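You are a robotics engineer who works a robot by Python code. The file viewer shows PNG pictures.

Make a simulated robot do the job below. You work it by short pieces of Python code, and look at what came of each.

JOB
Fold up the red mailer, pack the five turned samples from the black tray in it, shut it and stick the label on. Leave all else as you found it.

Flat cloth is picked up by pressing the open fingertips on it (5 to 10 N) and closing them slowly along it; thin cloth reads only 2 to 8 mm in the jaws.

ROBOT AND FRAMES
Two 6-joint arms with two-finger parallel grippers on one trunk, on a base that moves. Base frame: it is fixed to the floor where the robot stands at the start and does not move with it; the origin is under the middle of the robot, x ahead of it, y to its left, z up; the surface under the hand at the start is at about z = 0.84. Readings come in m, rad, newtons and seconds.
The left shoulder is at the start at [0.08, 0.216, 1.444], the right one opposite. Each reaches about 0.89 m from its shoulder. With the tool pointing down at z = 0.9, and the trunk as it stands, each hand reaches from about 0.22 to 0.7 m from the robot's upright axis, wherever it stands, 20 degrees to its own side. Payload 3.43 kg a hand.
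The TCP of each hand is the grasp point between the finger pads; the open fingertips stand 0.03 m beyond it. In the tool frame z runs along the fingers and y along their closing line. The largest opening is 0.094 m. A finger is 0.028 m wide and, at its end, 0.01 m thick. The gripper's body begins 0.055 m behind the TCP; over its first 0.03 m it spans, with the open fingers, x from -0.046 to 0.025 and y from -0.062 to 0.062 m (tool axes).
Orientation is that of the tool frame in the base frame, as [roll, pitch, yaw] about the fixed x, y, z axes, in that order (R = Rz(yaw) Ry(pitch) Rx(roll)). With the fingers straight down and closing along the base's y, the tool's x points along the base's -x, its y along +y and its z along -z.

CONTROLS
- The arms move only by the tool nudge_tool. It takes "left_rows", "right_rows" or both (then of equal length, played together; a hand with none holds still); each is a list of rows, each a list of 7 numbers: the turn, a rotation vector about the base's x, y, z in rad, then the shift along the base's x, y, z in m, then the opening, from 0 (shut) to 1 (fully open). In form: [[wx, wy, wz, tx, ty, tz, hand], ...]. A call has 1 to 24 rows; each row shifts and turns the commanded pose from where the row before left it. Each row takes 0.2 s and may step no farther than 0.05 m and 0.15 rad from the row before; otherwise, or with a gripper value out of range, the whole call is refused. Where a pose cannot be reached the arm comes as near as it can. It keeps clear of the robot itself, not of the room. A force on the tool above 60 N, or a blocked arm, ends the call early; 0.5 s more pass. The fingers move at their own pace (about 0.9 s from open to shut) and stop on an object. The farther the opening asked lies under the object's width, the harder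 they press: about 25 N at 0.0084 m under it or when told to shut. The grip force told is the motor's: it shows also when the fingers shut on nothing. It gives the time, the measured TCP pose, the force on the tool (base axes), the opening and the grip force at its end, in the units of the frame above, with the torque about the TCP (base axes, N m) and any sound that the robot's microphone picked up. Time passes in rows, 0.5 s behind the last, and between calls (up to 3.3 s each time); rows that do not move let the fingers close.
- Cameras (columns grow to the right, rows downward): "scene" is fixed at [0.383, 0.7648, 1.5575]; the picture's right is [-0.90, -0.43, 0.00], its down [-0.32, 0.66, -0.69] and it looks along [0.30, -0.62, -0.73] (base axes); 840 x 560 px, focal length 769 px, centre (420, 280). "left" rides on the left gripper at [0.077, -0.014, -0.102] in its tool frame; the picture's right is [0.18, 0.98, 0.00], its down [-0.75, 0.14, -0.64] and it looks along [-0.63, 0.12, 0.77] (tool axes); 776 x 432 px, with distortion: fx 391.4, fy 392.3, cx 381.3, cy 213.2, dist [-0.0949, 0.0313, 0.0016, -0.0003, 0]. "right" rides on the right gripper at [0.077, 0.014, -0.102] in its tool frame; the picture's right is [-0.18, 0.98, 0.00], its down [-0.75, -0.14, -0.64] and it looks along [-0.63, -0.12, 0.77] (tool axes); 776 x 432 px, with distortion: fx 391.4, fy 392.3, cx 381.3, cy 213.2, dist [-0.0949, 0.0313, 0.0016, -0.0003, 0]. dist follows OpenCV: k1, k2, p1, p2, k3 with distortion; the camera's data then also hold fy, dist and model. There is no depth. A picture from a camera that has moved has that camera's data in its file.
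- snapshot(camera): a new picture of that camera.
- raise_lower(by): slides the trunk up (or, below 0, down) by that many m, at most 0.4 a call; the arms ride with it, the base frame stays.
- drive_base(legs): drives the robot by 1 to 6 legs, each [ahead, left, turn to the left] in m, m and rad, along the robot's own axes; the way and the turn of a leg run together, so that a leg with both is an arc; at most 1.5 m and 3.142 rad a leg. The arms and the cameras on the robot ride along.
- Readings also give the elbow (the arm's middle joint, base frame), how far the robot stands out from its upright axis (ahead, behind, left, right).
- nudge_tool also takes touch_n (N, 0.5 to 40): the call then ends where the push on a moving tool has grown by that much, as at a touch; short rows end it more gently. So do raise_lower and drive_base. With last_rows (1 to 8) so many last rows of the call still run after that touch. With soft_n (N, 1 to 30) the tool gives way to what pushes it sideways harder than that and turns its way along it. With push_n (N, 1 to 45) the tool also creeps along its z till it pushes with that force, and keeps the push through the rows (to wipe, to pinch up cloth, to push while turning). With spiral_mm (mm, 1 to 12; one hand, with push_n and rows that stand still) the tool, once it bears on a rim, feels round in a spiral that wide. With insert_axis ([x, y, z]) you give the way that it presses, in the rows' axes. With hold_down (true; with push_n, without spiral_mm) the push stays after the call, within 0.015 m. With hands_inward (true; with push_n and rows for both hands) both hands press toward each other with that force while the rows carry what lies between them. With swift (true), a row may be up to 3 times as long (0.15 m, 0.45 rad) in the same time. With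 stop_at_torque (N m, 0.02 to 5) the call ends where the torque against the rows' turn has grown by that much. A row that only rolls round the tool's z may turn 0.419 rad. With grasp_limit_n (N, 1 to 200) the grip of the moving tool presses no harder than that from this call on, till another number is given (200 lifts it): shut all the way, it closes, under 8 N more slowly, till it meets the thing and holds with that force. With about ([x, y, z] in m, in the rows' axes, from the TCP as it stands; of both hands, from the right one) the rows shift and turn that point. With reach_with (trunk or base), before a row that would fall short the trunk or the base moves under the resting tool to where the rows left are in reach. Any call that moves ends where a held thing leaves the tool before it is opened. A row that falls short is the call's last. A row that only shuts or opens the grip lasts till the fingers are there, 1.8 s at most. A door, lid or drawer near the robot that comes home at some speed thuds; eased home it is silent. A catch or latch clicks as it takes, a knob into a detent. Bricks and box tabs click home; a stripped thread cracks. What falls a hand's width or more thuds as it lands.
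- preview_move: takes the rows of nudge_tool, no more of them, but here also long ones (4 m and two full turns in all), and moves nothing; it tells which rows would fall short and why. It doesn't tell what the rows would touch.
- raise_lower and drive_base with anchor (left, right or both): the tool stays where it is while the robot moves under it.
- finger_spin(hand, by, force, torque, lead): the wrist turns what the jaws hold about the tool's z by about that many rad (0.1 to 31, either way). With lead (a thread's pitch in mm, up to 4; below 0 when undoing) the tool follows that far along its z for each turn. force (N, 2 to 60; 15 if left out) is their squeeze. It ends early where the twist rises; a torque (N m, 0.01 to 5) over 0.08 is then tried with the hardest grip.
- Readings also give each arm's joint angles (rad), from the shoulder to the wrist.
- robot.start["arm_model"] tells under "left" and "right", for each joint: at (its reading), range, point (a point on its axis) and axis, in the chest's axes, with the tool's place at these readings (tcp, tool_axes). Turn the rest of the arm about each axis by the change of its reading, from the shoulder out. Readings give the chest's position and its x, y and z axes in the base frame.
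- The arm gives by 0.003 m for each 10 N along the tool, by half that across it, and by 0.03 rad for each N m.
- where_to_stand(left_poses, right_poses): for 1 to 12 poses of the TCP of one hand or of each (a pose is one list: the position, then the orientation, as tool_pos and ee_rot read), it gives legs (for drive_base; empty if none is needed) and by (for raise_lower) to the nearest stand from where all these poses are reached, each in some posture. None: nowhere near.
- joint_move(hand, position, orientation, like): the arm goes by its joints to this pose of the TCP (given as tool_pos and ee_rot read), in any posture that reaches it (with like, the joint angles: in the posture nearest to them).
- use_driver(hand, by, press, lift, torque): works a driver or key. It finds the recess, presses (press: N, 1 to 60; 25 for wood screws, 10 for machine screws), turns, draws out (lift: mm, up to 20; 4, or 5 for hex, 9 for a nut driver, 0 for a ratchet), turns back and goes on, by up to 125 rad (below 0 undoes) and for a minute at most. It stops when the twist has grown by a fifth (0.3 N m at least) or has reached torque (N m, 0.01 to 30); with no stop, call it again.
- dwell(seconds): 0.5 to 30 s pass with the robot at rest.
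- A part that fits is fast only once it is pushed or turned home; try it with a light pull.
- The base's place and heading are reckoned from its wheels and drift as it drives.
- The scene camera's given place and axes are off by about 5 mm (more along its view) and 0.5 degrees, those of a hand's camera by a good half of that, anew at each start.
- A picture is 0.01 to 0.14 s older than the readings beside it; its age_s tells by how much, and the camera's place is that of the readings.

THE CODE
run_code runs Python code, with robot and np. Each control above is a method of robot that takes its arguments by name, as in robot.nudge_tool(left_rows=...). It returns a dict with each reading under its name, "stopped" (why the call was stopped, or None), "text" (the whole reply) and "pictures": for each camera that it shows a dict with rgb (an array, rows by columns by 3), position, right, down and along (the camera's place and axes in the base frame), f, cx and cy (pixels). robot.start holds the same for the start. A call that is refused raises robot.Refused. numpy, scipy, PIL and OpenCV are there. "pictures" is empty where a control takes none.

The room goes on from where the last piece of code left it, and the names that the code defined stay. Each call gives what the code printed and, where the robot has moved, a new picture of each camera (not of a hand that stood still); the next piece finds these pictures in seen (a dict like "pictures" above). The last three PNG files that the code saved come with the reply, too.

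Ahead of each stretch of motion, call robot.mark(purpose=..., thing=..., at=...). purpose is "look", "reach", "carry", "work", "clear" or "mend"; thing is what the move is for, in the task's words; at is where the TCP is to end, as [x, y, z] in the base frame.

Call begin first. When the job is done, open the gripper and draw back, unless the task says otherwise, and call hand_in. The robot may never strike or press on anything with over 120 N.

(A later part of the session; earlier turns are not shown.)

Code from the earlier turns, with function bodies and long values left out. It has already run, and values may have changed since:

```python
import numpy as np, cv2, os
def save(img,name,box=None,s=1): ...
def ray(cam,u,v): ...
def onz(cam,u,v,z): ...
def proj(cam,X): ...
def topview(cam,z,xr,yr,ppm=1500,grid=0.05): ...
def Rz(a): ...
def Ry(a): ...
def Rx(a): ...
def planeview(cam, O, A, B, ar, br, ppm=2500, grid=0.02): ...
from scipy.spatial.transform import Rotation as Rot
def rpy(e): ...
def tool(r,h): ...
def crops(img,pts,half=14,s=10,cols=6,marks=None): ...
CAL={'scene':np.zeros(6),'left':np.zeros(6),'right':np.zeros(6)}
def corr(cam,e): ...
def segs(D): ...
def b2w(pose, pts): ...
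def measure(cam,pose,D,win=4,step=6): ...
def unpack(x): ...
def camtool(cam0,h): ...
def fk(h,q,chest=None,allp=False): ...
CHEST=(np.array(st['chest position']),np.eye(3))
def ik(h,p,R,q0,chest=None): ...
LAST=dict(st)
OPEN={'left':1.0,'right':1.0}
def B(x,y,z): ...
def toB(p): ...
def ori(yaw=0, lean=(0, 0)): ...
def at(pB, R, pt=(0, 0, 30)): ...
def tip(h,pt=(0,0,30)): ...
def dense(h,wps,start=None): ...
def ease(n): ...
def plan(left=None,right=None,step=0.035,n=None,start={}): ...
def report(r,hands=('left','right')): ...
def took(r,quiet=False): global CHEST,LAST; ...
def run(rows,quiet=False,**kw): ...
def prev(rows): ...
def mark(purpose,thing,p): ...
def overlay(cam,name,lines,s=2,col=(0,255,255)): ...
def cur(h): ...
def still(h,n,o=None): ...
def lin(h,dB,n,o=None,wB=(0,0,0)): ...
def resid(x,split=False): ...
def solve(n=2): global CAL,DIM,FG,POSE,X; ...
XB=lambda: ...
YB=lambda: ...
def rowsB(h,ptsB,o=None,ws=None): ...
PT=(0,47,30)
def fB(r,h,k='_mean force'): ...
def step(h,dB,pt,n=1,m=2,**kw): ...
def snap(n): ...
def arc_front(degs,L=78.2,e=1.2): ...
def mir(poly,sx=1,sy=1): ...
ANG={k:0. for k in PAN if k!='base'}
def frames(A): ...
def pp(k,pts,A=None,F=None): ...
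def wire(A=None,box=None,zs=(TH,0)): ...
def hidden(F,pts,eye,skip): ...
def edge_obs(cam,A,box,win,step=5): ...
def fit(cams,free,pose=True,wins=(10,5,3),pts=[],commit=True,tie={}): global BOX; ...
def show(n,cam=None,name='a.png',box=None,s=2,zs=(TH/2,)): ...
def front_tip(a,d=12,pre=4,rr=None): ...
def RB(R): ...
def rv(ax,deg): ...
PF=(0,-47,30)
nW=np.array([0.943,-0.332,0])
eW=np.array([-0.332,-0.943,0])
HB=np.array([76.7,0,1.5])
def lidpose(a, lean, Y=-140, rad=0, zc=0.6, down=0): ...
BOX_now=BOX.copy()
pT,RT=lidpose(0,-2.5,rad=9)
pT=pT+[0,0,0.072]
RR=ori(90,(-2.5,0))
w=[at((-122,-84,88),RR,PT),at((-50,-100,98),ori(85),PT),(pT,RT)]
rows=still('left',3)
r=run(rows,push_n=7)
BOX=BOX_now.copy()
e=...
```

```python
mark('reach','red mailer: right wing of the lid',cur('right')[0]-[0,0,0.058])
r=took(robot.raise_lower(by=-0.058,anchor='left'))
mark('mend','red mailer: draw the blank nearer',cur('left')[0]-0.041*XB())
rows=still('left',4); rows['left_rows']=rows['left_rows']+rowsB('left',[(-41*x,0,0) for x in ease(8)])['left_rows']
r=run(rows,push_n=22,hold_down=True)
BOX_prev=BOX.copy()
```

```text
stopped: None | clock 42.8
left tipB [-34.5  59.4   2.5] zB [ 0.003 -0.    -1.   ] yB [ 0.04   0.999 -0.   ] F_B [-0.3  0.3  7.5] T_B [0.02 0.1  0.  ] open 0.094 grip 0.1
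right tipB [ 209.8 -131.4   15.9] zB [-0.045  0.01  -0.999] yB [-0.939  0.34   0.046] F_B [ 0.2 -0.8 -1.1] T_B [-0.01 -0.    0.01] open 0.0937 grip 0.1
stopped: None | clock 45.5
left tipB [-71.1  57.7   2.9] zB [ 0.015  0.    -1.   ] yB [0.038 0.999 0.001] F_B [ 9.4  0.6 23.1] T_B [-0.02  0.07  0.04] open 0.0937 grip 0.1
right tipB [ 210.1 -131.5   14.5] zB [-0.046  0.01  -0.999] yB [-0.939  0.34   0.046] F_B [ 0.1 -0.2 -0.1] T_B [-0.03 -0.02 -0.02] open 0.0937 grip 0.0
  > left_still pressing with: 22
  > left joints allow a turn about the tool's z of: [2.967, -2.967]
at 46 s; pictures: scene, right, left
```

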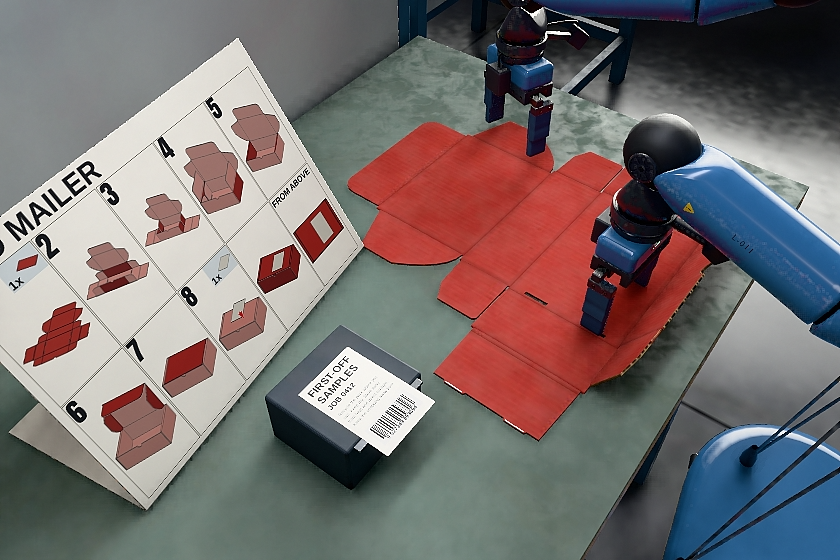

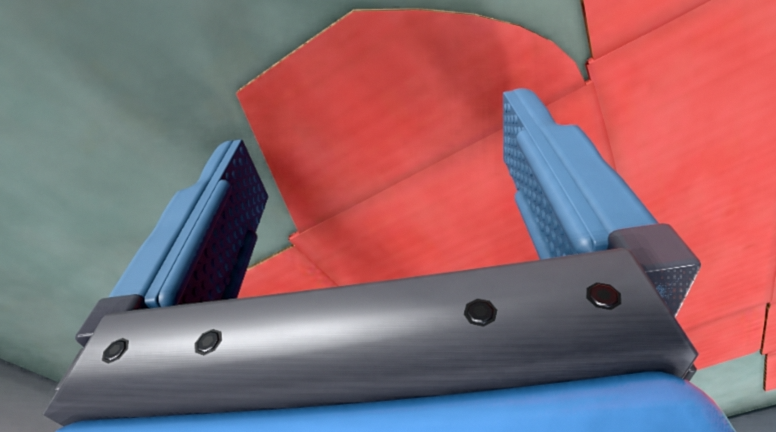

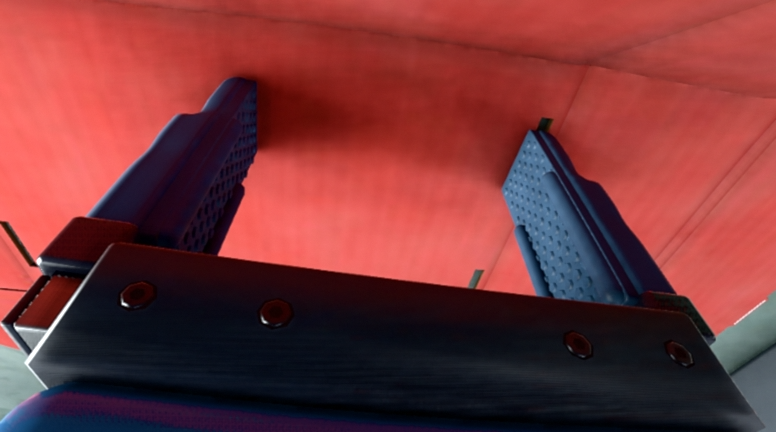

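```python
mark('work','red mailer: hold the floor panel down',cur('left')[0])
r=run(lin('left',(5.5,0,0),2),push_n=25,hold_down=True)
BOX=BOX_prev.copy(); BOX[:3]=B(-33,0,0)
def snaps(*ns): return [(n,snap(n)) for n in ns]
cs=snaps('scene','right','left')
fit(cs,['front'],wins=(10,6,4,3))
print(tip('left'),tip('right',PF),BOX)
def seeB(n,cam,u,v,z): return toB(onz(corr(cam,CAL[n]),u,v,BOX[2]+z/1000)).round(1)
for uv in((237,92),(298,231),(289,238),(353,9)): print(seeB('right',cs[1][1],*uv,3))
show('right',cs[1][1],name='b.png')
q=LAST['right_joint angles']
for a,l,rad in((0,-2.5,8),(0,-2.5,0),(20,5,0),(45,17,0),(70,28,0),(90,28,0),(120,20,0),(150,10,0),(172,6,0)):
    p,R=lidpose(a,l,rad=rad); q,e=ik('right',p,R,LAST['right_joint angles']); print(a,round(e*1000,1),q.round(2))
print(CHEST[0])
```

```text
stopped: None | clock 46.2
left tipB [-71.2  58.1   2.4] zB [ 0.008 -0.    -1.   ] yB [0.039 0.999 0.   ] F_B [-1.3 -0.1 25.2] T_B [-0.09  0.22 -0.01] open 0.0937 grip 0.0
right tipB [ 208.1 -131.9   16.2] zB [-0.042  0.012 -0.999] yB [-0.94   0.34   0.044] F_B [-0.4  0.   0.4] T_B [0.02 0.   0.01] open 0.0937 grip 0.1
  > left_still pressing with: 25
  > left joints allow a turn about the tool's z of: [2.967, -2.967]
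obs [{'base': 3, 'front': 21, 'back': 1, 'lid': 3, 'tuck': 59, 'feL': 19, 'beL': 21, 'wL': 33, 'oL': 4, 'iL': 55, 'beR': 22, 'wR': 25}, {'lid': 1, 'tuck': 4, 'beL': 8, 'iL': 15, 'beR': 4, 'wR': 34}, {'base': 3, 'iL': 9}] rms 0.85
box moved [ 2.5 -0.5  0. ] 0.64 {'front': 58.8}
[-40.0276  59.1182   2.416 ] [ 281.1279 -150.5267   14.1542] [ 0.4643  0.034   0.84   -0.2191]
[ 272.2 -175.3    3. ]
[ 297.1 -107.1    3. ]
[ 303.8 -105.9    3. ]
[ 218.7 -176.     3. ]
0 2.5 [-0.11  1.    0.    0.22  0.03 -1.25 -0.91]
0 0.0 [-0.12  0.92  0.    0.38  0.03 -1.34 -0.9 ]
20 0.0 [-0.11  0.62  0.    1.16  0.05 -1.65 -0.91]
45 0.0 [-0.15  0.39  0.    1.72  0.04 -1.76 -0.92]
70 0.0 [-0.21  0.14  0.    2.15 -0.   -1.74 -0.94]
90 0.0 [-0.25 -0.01  0.    2.38  0.05 -1.79 -0.99]
120 0.0 [-0.32 -0.23  0.    2.56  0.12 -1.87 -1.08]
150 0.0 [-0.5  -0.39  0.    2.49  0.07 -1.85 -1.1 ]
172 0.0 [-0.66 -0.42  0.    2.29 -0.02 -1.76 -1.03]
[-0.003  -0.0002  1.385 ]
at 46 s; pictures: scene, b.png
```

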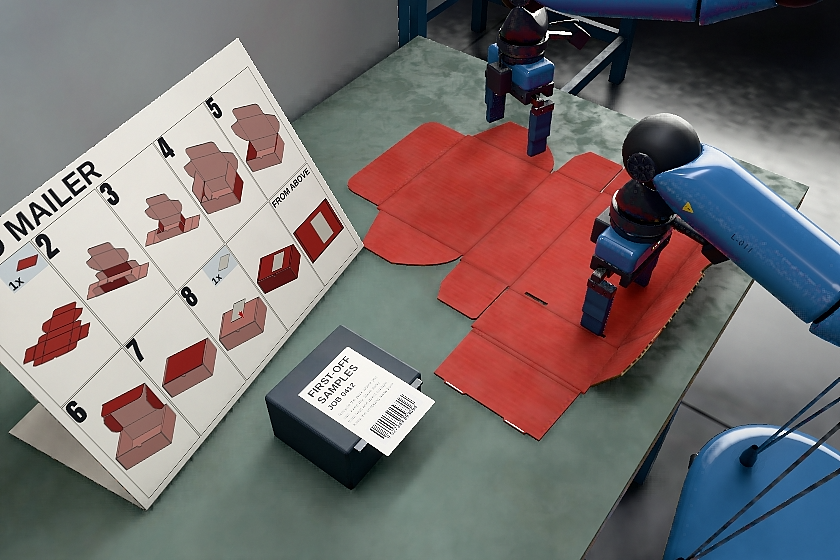

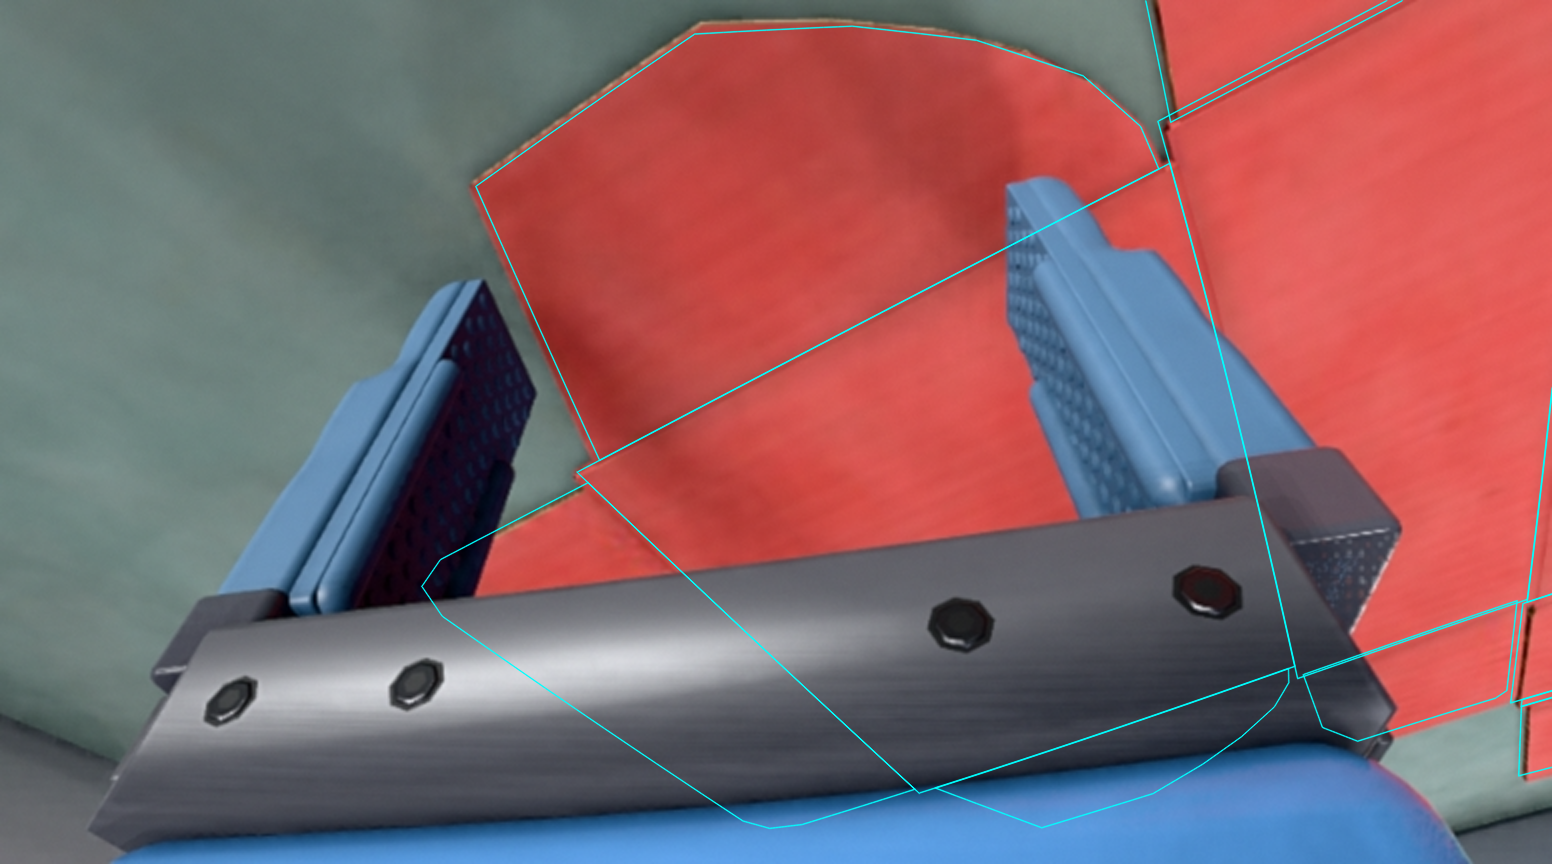

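```python
YW=-147
p,R=lidpose(0,-2.5,Y=YW,rad=4.5)
rows=plan(right=[(p+[0,0,0.004],R)],n=3); prev(rows)
mark('reach','red mailer: right wing of the lid',p)
r=run(rows,quiet=True); print(tip('right',PF),toB(p+R@np.array(PF)/1000))
r=run(lin('right',(0,0,-7),5),touch_n=2,quiet=True); print(r['stopped']); print(tip('right',PF),tip('right',(0,47,30)),RB(cur('right')[1])[:,2],CHEST[0],r['right_joint angles'])
```

```text
preview: every row is in reach
[ 287.8622 -147.888     3.4952] [ 287.0122 -148.494     0.6   ]
stopped in row 4 (right hand): the force on the tool changed by as much as was asked; the commanded pose now lies on the row's line, as far along as the tool got
[ 288.2075 -148.8966    1.091 ] [ 199.7688 -117.2764    4.9329] [-0.0394  0.0113 -0.9992] [-0.0028 -0.0006  1.3855] [-0.103, 0.922, 0.0, 0.38, 0.024, -1.339, -0.911]
at 49 s; pictures: scene, right
```

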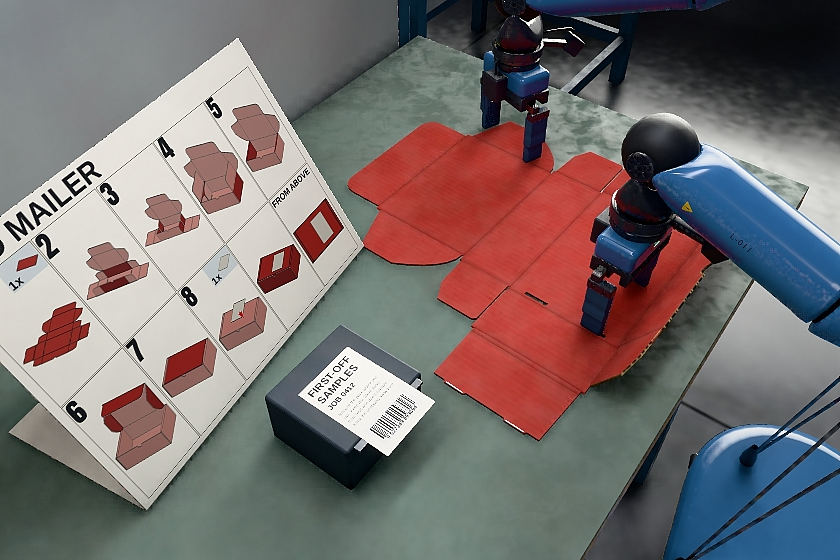

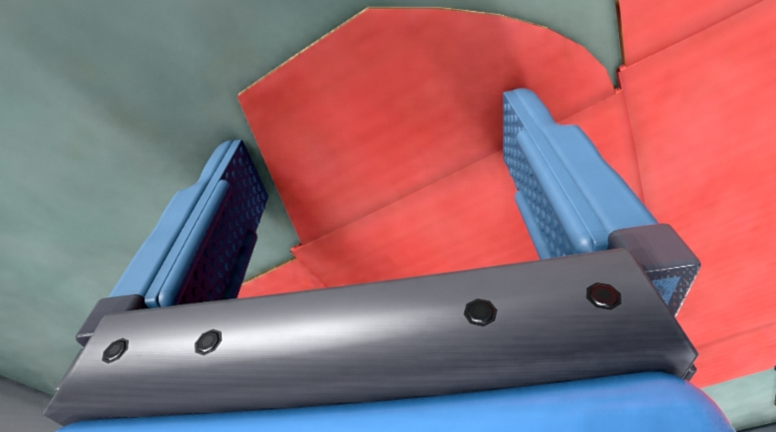

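```python
mark('work','red mailer: back wall',lidpose(0,-2.5,Y=YW)[0])
r=step('right',tuple(-10.5*nW+[0,0,-0.5]),PF,3); tot=10.5
for i in range(2):
    f=fB(r,'right')@nW
    if f>5.5: break
    d=min(3,(6.8-f)/1.2); tot+=d; r=step('right',tuple(-d*nW),PF,1)
print(tot, fB(r,'right')@nW)
```

```text
(np.float64(-9.901499999999999), np.float64(3.486), np.float64(-0.5)) -> [ 283.   -146.75    3.36] F [ 9.01 -3.47 -0.25] [ 9.35 -4.27 -0.4 ] other [-4.31  1.56 26.01] None
10.5 9.64847
at 50 s; pictures: scene, right
```

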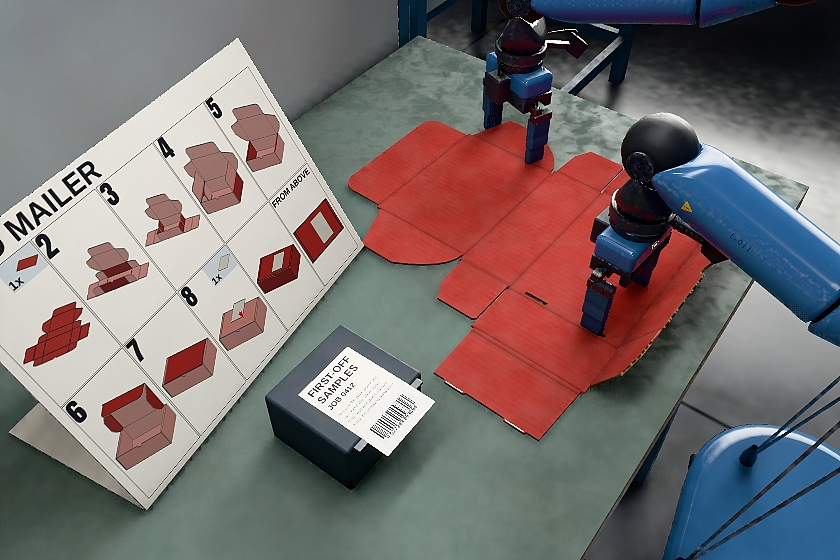

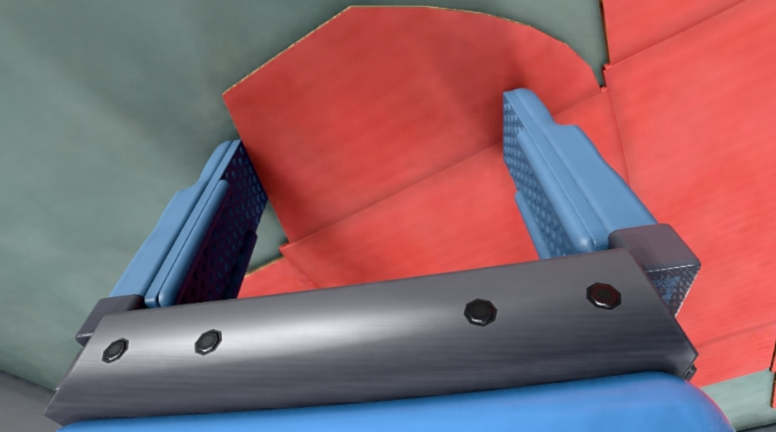

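```python
def rowsP(h,poses,o=None):
    out=[]
    for i in range(len(poses)-1):
        (p0,Ra),(p1,Rb)=poses[i][:2],poses[i+1][:2]
        oo=poses[i+1][2] if len(poses[i+1])>2 else (OPEN[h] if o is None else o)
        out.append([*map(float,Rot.from_matrix(Rb@Ra.T).as_rotvec()),*map(float,p1-p0),float(oo)])
    return {h+'_rows':out}
leanf=lambda a: float(np.interp(a,[0,5,20,45,70,90,120,150,175],[-2.5,-2,4,16,27,27,19,10,6]))
A_=[0,1,3,6,10,14,18,20,20,20]; pre=[5.5,5.2,4.8,4.5,4.5,4.5,4.5,4.5,4.5,4.5]
ps=[lidpose(a,leanf(a),Y=YW,rad=-q) for a,q in zip(A_,pre)]
mark('work','red mailer: back wall',lidpose(70,27,Y=YW)[0])
r=run(rowsP('right',ps),quiet=True); F1=fB(r,'right'); print(tip('right',PF),F1,r['stopped'])
if np.linalg.norm(F1)>3:
    A_=[20,22,26,31,37,43,49,55,61,66,69,70,70,70]
    ps=[lidpose(a,leanf(a),Y=YW,rad=-4.5) for a in A_]
    r=run(rowsP('right',ps),quiet=True); print(tip('right',PF),fB(r,'right'),r['stopped'],toB(ps[-1][0]+ps[-1][1]@np.array(PF)/1000))
```

```text
[ 268.0347 -144.2899   70.7746] [-0.17  0.37 -0.04] None
at 52 s; pictures: scene, right
```

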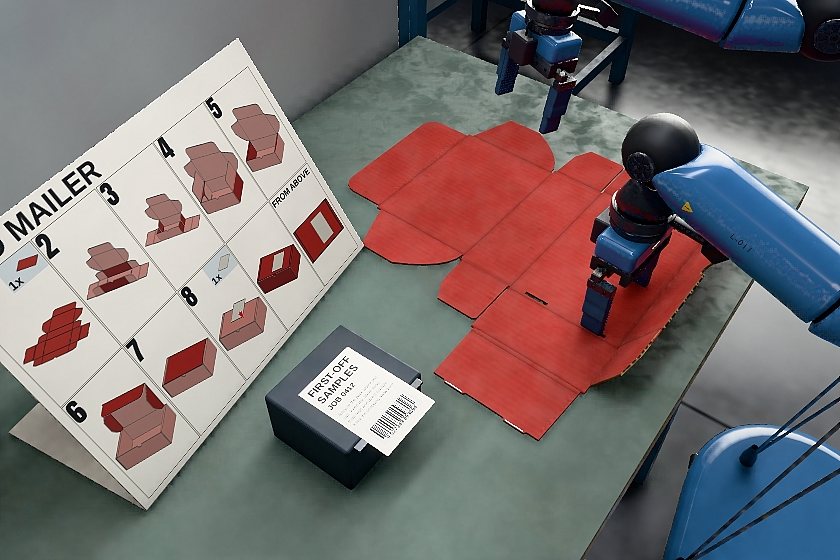

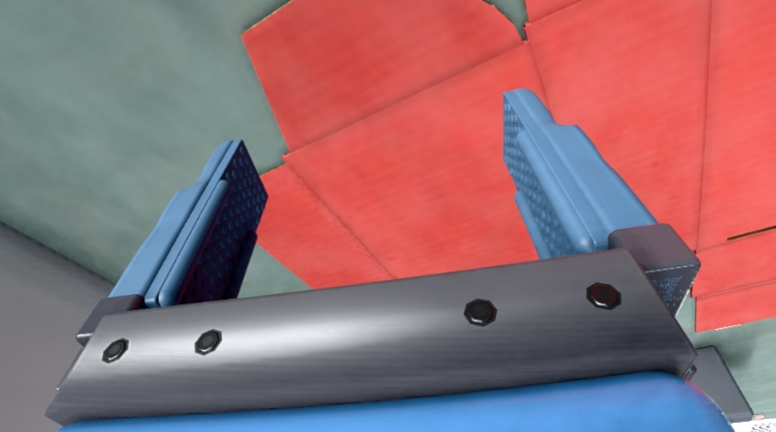

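```python
fit([('scene',seen['scene']),('right',seen['right'])],['front'],wins=(5,3))
p,R=lidpose(0,-2.6,Y=YW,rad=3.5)
mark('mend','red mailer: right wing of the lid',p)
r=run(plan(right=[(p+[-0.002,0,0.025],R),(p+[0,0,0.003],R)]),quiet=True); print(tip('right',PF))
r=run(lin('right',(0,0,-7),5),touch_n=2,quiet=True); print(tip('right',PF),r['stopped'])
g=(tip('right',PF)-np.array([297-24*(147-106.5)/68.3,YW,0]))@nW; print('gap',g)
rows=rowsB('right',[np.zeros(3),-0.5*nW+[0,0,-2],-(g+1)*nW+[0,0,-3],-(g+6.5)*nW+[0,0,-3.5],-(g+6.5)*nW+[0,0,-3.5],-(g+6.5)*nW+[0,0,-3.5]])
r=run(rows,quiet=True); print(tip('right',PF),tip('right',(0,47,30)),fB(r,'right'),fB(r,'right')@nW)
```

```text
obs [{'base': 4, 'front': 22, 'back': 1, 'lid': 3, 'tuck': 59, 'feL': 22, 'beL': 21, 'wL': 33, 'oL': 4, 'iL': 55, 'beR': 22, 'wR': 33, 'oR': 1}, {'lid': 1, 'tuck': 17, 'oL': 1, 'iL': 25, 'beR': 1, 'wR': 19}] rms 0.94
box moved [-0.1 -0.2  0. ] -0.17 {'front': 58.5}
[ 286.0701 -145.0102    2.2748]
[ 285.6984 -146.7792    0.0212] stopped in row 4 (right hand): the force on the tool changed by as much as was asked; the commanded pose now lies on the row's line, as far along as the tool got
gap 2.6894152590196114
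[ 282.0444 -148.1604    0.2729] [ 193.542  -116.6174    3.1647] [ 8.76 -3.4   2.11] 9.389479999999999
at 56 s; pictures: scene, right
```

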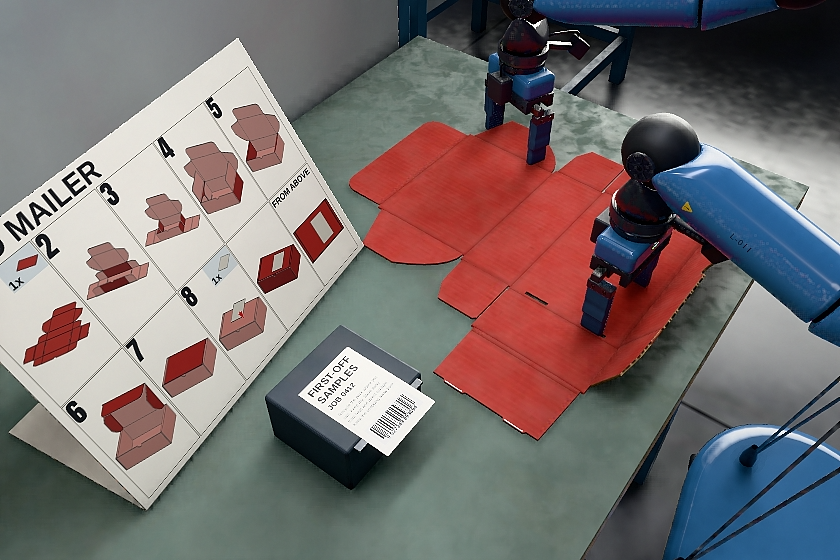

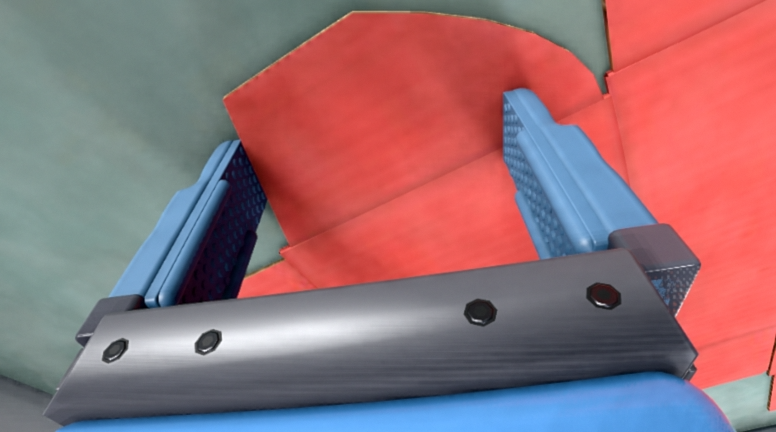

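```python
def radtan(F,a):
    Ra=rv((0,-1,0),a); return (Ra.T@F).round(2)
mark('work','red mailer: back wall',lidpose(70,27,Y=YW)[0])
def lidgo(A_,pre):
    pre=np.interp(np.arange(len(A_)),[0,max(1,len(A_)-3)],pre)
    ps=[lidpose(a,leanf(a),Y=YW,rad=-q) for a,q in zip(A_,pre)]
    r=run(rowsP('right',ps),quiet=True); F=fB(r,'right'); t=tip('right',PF); d=t-HB
    print(A_[-1],'tip',t.round(1),'ang',np.degrees(np.arctan2(d[2],d[0])).round(1),'r',np.hypot(d[0],d[2]).round(1),'F',F,'lid frame',radtan(F,A_[-1]),r['stopped']); return np.linalg.norm(F)
f=lidgo([0,0.7,2,4,5,5,5],[6,6])
if f>4: f=lidgo([5,7,10,13,15,15,15],[6,6])
```

```text
5 tip [ 280.5 -148.4   15.2] ang 3.9 r 204.2 F [10.17 -3.91  0.49] lid frame [10.17 -3.91 -0.4 ] None
15 tip [ 273.9 -149.3   51.7] ang 14.3 r 203.5 F [ 9.88 -2.86  1.68] lid frame [ 9.98 -2.86 -0.93] None
at 58 s; pictures: scene, right
```

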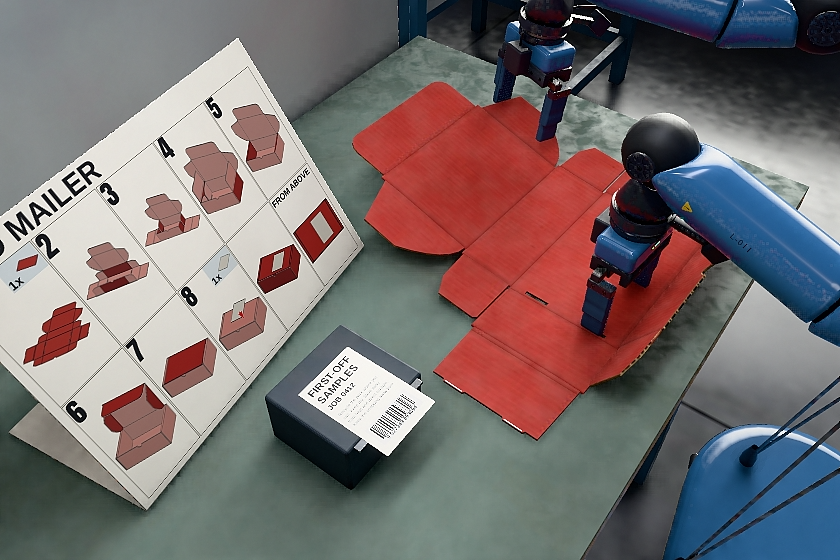

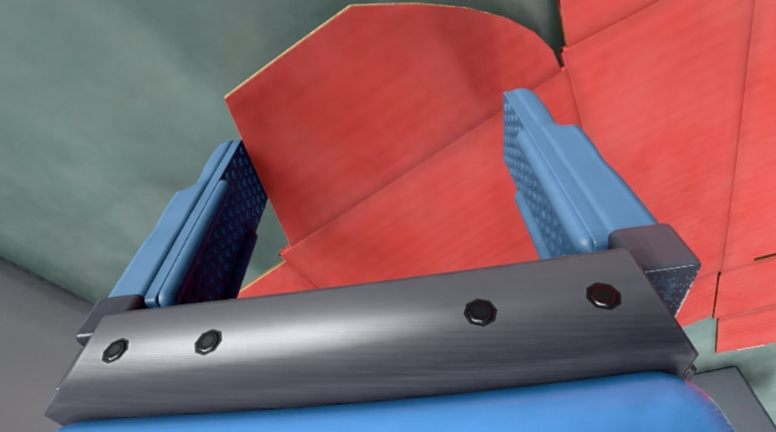

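```python
ANG['back']=11; ANG['lid']=5
fit([('scene',seen['scene']),('right',seen['right'])],['front','back','lid','wR','tuck'],wins=(6,4,3))
show('scene',box=(300,60,780,440),s=3)
```

```text
obs [{'base': 5, 'front': 21, 'lid': 2, 'tuck': 59, 'feL': 19, 'beL': 19, 'wL': 23, 'oL': 4, 'iL': 55, 'beR': 21, 'wR': 23}, {'lid': 1, 'tuck': 4, 'beL': 4, 'iL': 23, 'beR': 3, 'wR': 26}] rms 1.02
box moved [-1.4 -0.1  0. ] -0.55 {'front': 58.6, 'back': 7.6, 'lid': 10.2, 'wR': 1.8, 'tuck': 0.7}
at 58 s; pictures: a.png
```

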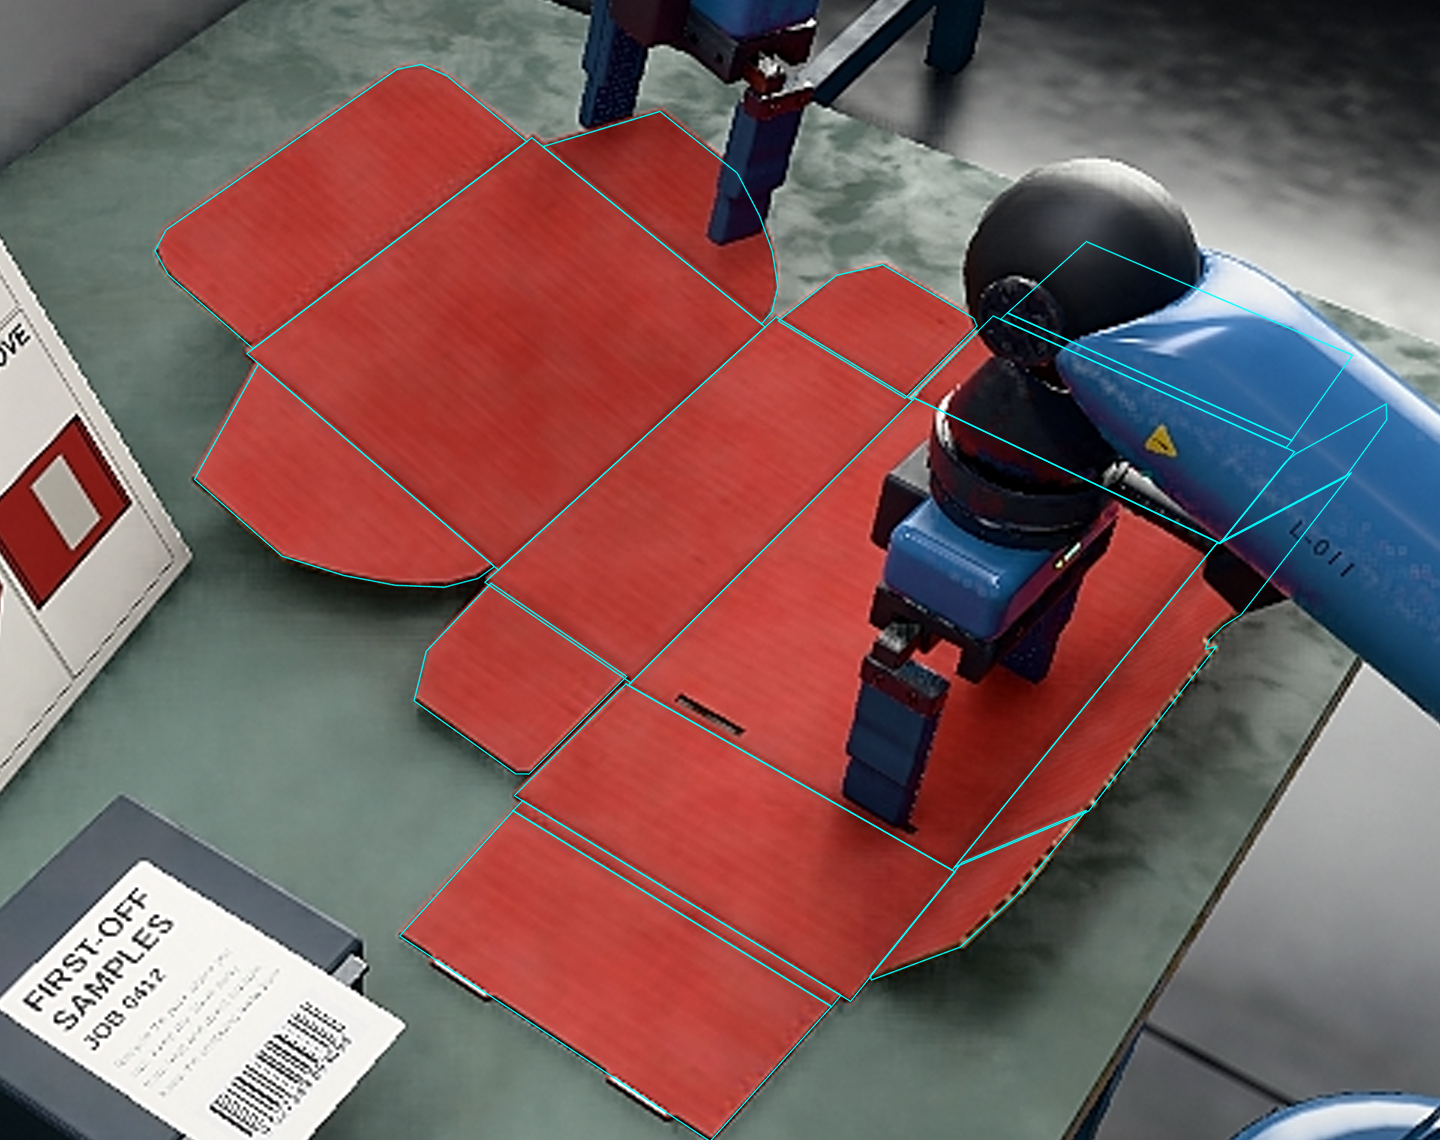

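```python
def lidgo2(a0,a1,dpre,n):
    e=np.r_[ease(n),1,1]; ps=[lidpose(a0+(a1-a0)*x,leanf(a0+(a1-a0)*x),Y=YW,rad=-(PRE+dpre*min(1,x*2.5))) for x in e]
    r=run(rowsP('right',ps),quiet=True); F=fB(r,'right'); t=tip('right',PF); d=t-HB; ang=np.degrees(np.arctan2(d[2],d[0]))
    G=radtan(F,ang); print(a1,'tip',t.round(1),'ang',ang.round(1),'r',np.hypot(d[0],d[2]).round(1),'F',F,'lid frame',G,r['stopped']); return G
PRE=6
G=lidgo2(15,24,-2.2,3); PRE-=2.2
if G[0]>2.5:
    d=float(np.clip((5.0-G[0])/1.8,-1.5,1.5))-0.4; G=lidgo2(24,38,d,4); PRE+=d
print(PRE)
ANG['back']=28; ANG['lid']=14
cs=snaps('scene','right'); fit(cs,['front','back','lid','wR','tuck'],wins=(8,5,3))
```

```text
24 tip [ 266.5 -146.4   80.2] ang 22.5 r 205.4 F [ 6.21 -4.39  0.99] lid frame [ 6.12 -4.39 -1.47] None
38 tip [ 238.9 -145.4  122.1] ang 36.6 r 202.1 F [-0.08  0.07 -0.07] lid frame [-0.11  0.07 -0.01] None
2.7777777777777777
obs [{'base': 6, 'front': 21, 'lid': 15, 'feL': 19, 'beL': 11, 'oL': 5, 'iL': 55, 'beR': 13}, {'iL': 14}] rms 2.05
box moved [-3.1  0.4  0. ] -0.71 {'front': 60.2, 'back': 10.9, 'lid': 46.0, 'wR': 1.8, 'tuck': 0.7}
at 61 s; pictures: scene, right
```

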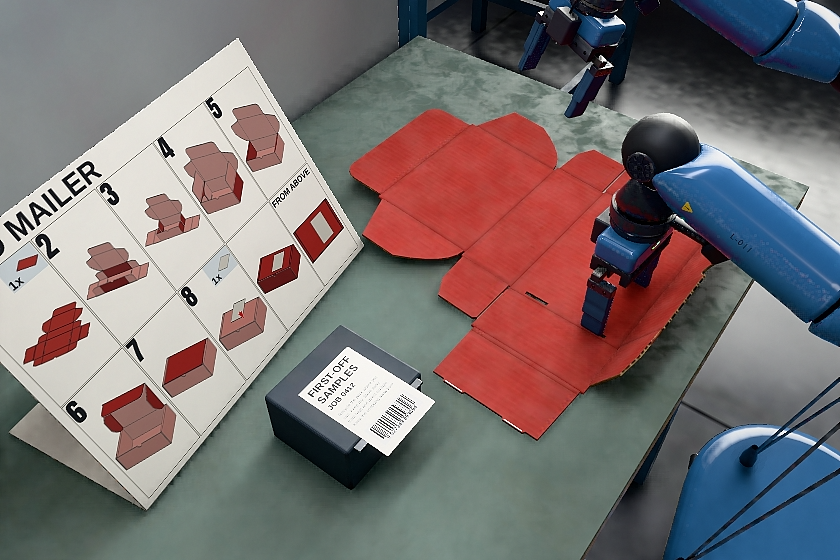

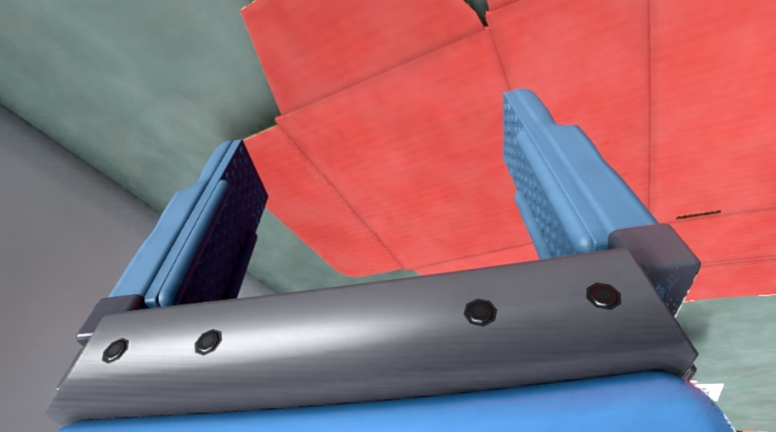

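```python
BOX=np.array([0.4643,0.034,0.84,-0.2191-0.005]); ANG.update(back=2,lid=3,wR=0,tuck=0,front=58.5)
fit([('scene',seen['scene']),('right',seen['right'])],['front','back','lid','wR','tuck'],wins=(8,5,3,3))
show('scene',box=(300,60,780,440),s=3); show('right',name='b.png')
print(pp('wR',[(282.8,-147,0),(250,-174.8,0)]))
```

```text
obs [{'base': 5, 'front': 21, 'lid': 3, 'tuck': 59, 'feL': 20, 'beL': 21, 'wL': 30, 'oL': 4, 'iL': 55, 'beR': 21, 'wR': 33}, {'lid': 5, 'tuck': 42, 'iL': 14, 'wR': 14}] rms 0.84
box moved [-1.5 -0.2  0. ] -0.39 {'front': 58.7, 'back': 4.1, 'lid': 1.0, 'wR': 1.0, 'tuck': -1.0}
[[ 282.1508 -147.0202   17.8322]
 [ 249.4392 -174.8159   15.375 ]]
at 61 s; pictures: a.png, b.png
```

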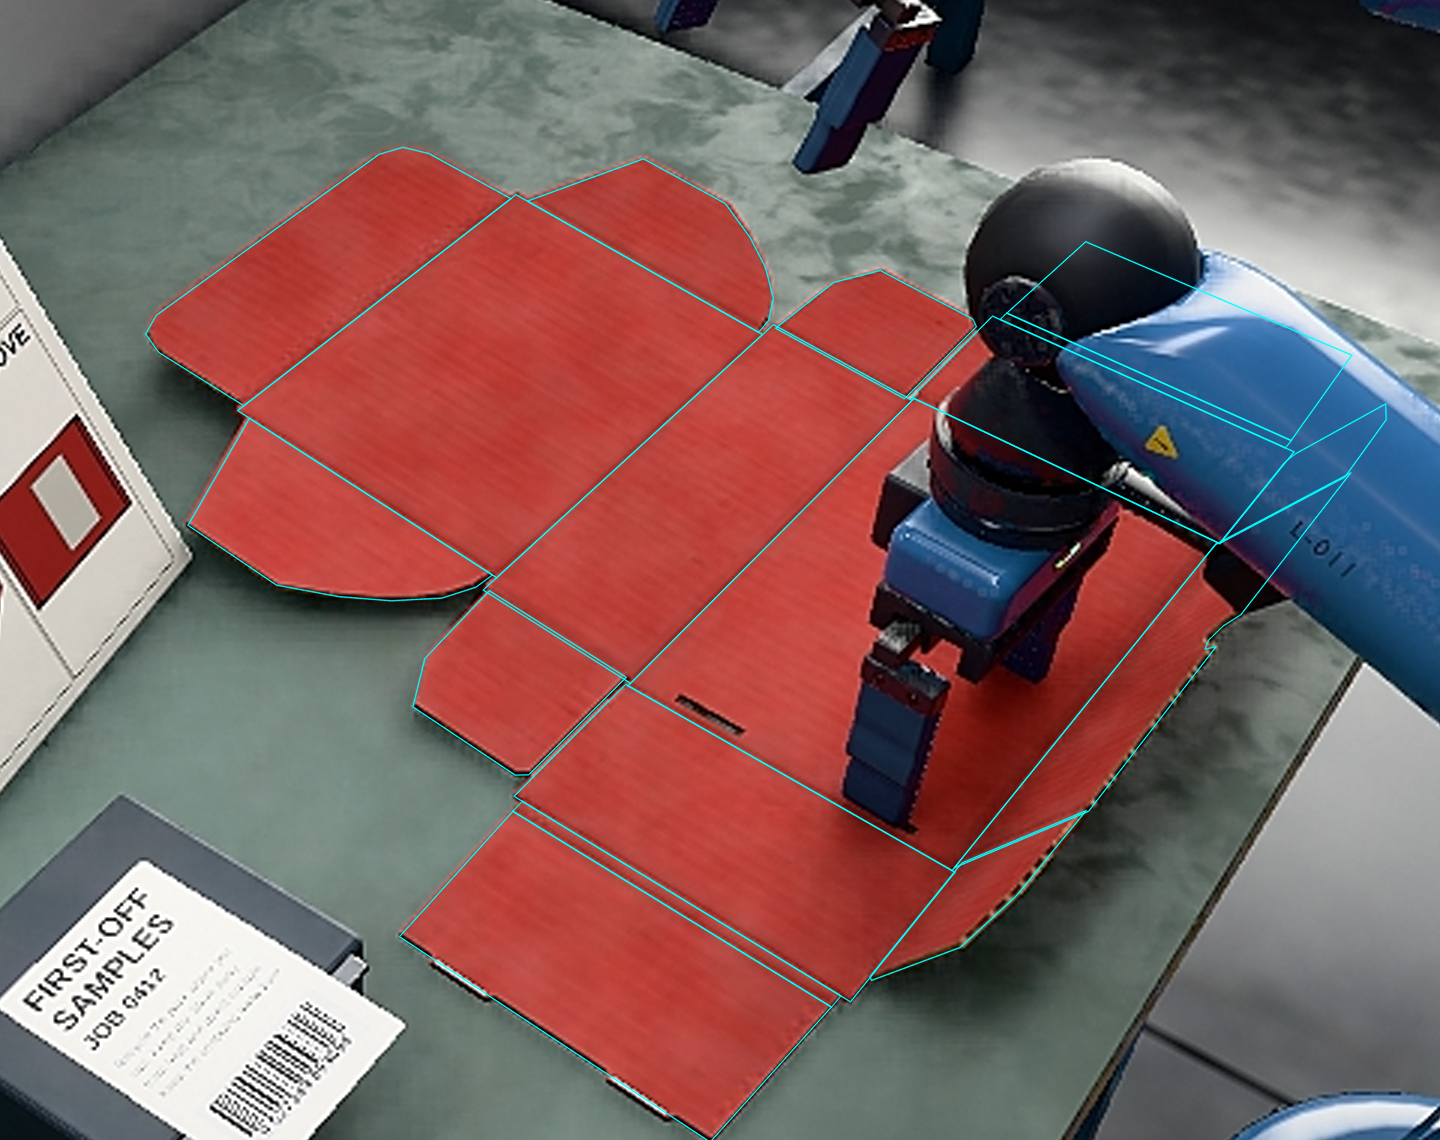

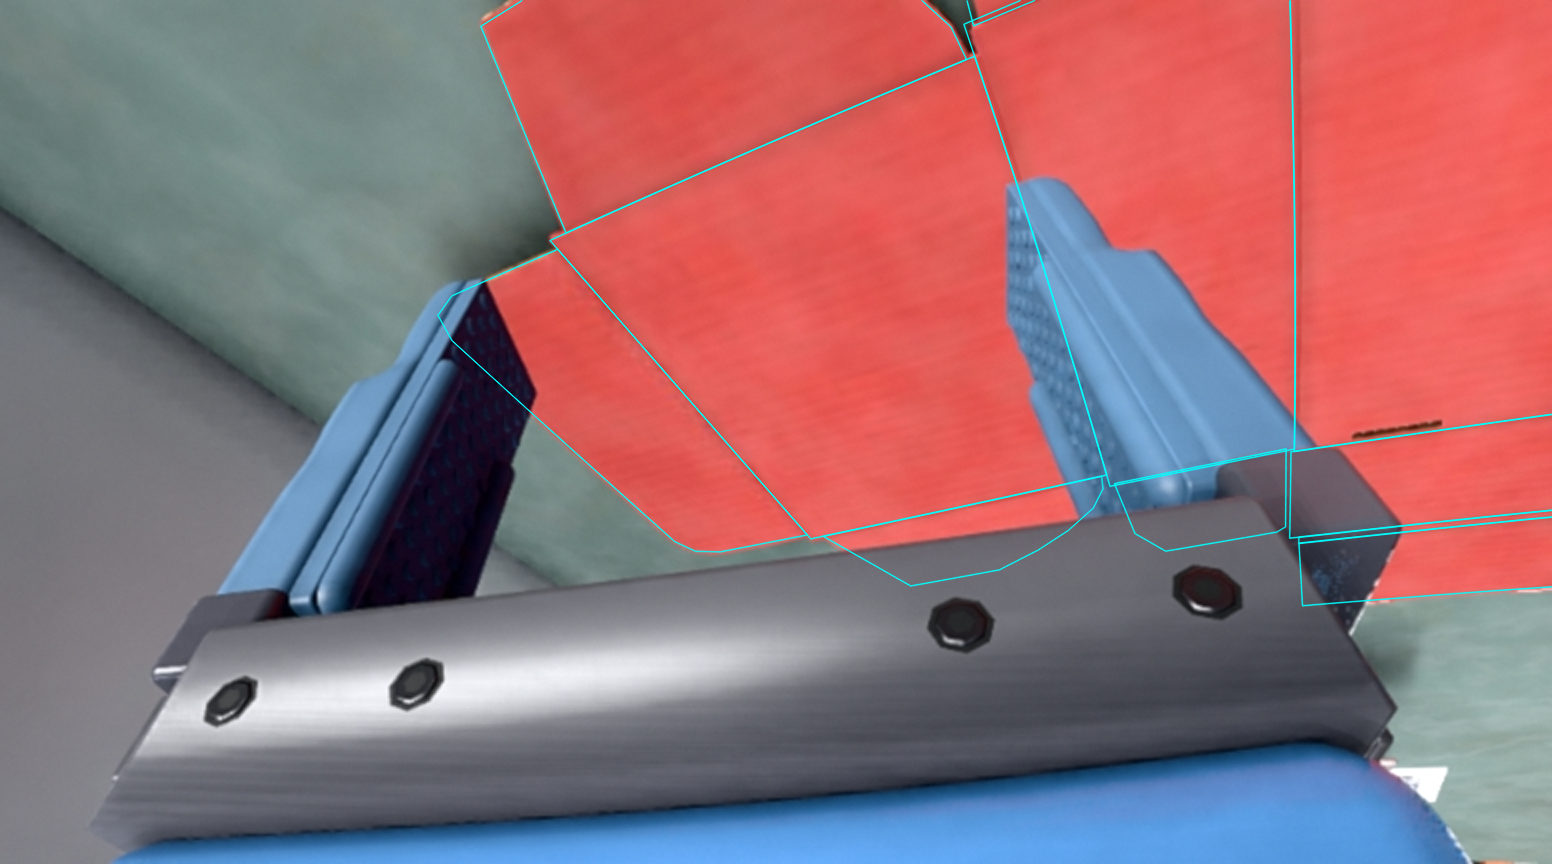

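```python
leanf=lambda a: float(np.interp(a,[0,8,20,45,70,90,120,150,175],[-3,-3,0,9,20,25,18,10,6]))
def LP(a,rad,down): return lidpose(a,leanf(a),Y=YW,rad=rad,zc=0,down=down)
p,R=LP(5,4,10.5)
rows=plan(right=[LP(22,4,10),LP(10,4,10),(p,R)]); prev(rows)
mark('mend','red mailer: right wing of the lid',p)
r=run(rows,quiet=True); print(tip('right',PF),toB(p+R@np.array(PF)/1000),fB(r,'right'))
mark('work','red mailer: back wall',LP(95,0,22)[0])
def state(r):
    F=fB(r,'right'); t=tip('right',PF); d=t-HB; ang=np.degrees(np.arctan2(d[2],d[0]))
    G=radtan(F,ang); print('tip',t.round(1),'ang',ang.round(1),'r',np.hypot(d[0],d[2]).round(1),'F',F,'lid frame',G,r['stopped']); return G
ps=[LP(5,4,10.5),LP(5,0,11),LP(5,-3,11.5),LP(6,-3.5,11.5),LP(9,-3.5,11.5),LP(13,-3.5,11.5),LP(18,-3.5,12),LP(24,-4,12),LP(30,-4,13),LP(35,-4,14),LP(38,-4,15),LP(38,-4,15),LP(38,-4,15)]
r=run(rowsP('right',ps),quiet=True); G=state(r)
```

```text
preview: every row is in reach
[ 286.4825 -145.9464    8.0053] [ 285.406  -147.8427    7.8161] [ 0.06 -0.7  -0.1 ]
tip [ 242.1 -143.3  112.6] ang 33.9 r 199.3 F [ 7.54 -2.65  4.28] lid frame [ 8.65 -2.65 -0.65] None
at 65 s; pictures: scene, right
```

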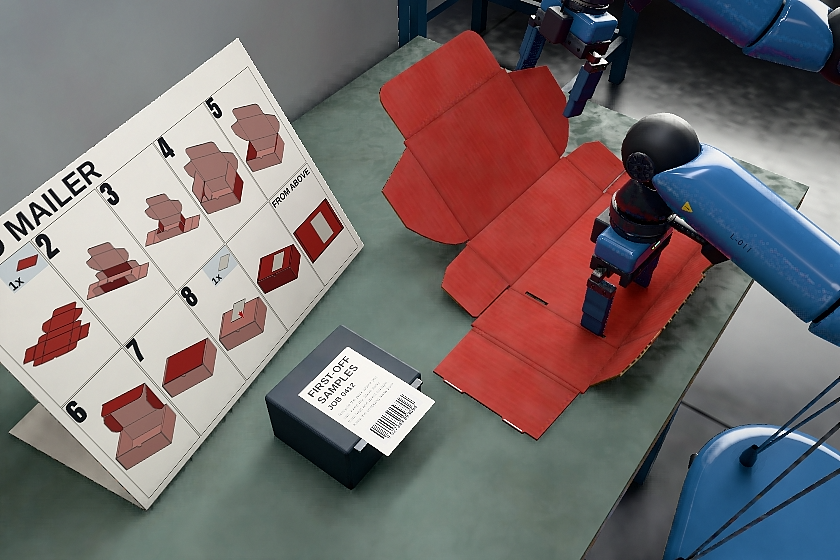

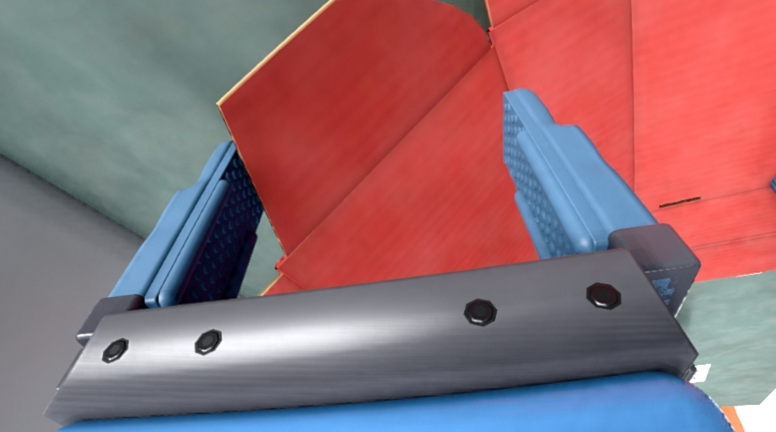

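```python
ANG.update(back=24,lid=20)
fit([('scene',seen['scene']),('right',seen['right'])],['front','back','lid','wR','tuck'],wins=(8,5,3,3))
show('scene',box=(300,10,780,440),s=3); show('right',name='b.png')
e=pp('wR',[(282.8,-147,0)])[0]; p,R=cur('right'); print(e, R.T@(B(*e)-p)*1000)
```

```text
obs [{'base': 5, 'front': 21, 'lid': 2, 'tuck': 56, 'feL': 15, 'beL': 22, 'wL': 33, 'oL': 4, 'iL': 55, 'beR': 19, 'wR': 20}, {'lid': 1, 'tuck': 1, 'iL': 13, 'beR': 2, 'wR': 17}] rms 0.91
box moved [ 0.1 -0.1  0. ] -0.03 {'front': 58.6, 'back': 23.0, 'lid': 20.3, 'wR': 6.1, 'tuck': 1.1}
[ 239.7143 -146.9293  121.9689] [  2.2973 -46.6791  19.8648]
at 65 s; pictures: a.png, b.png
```

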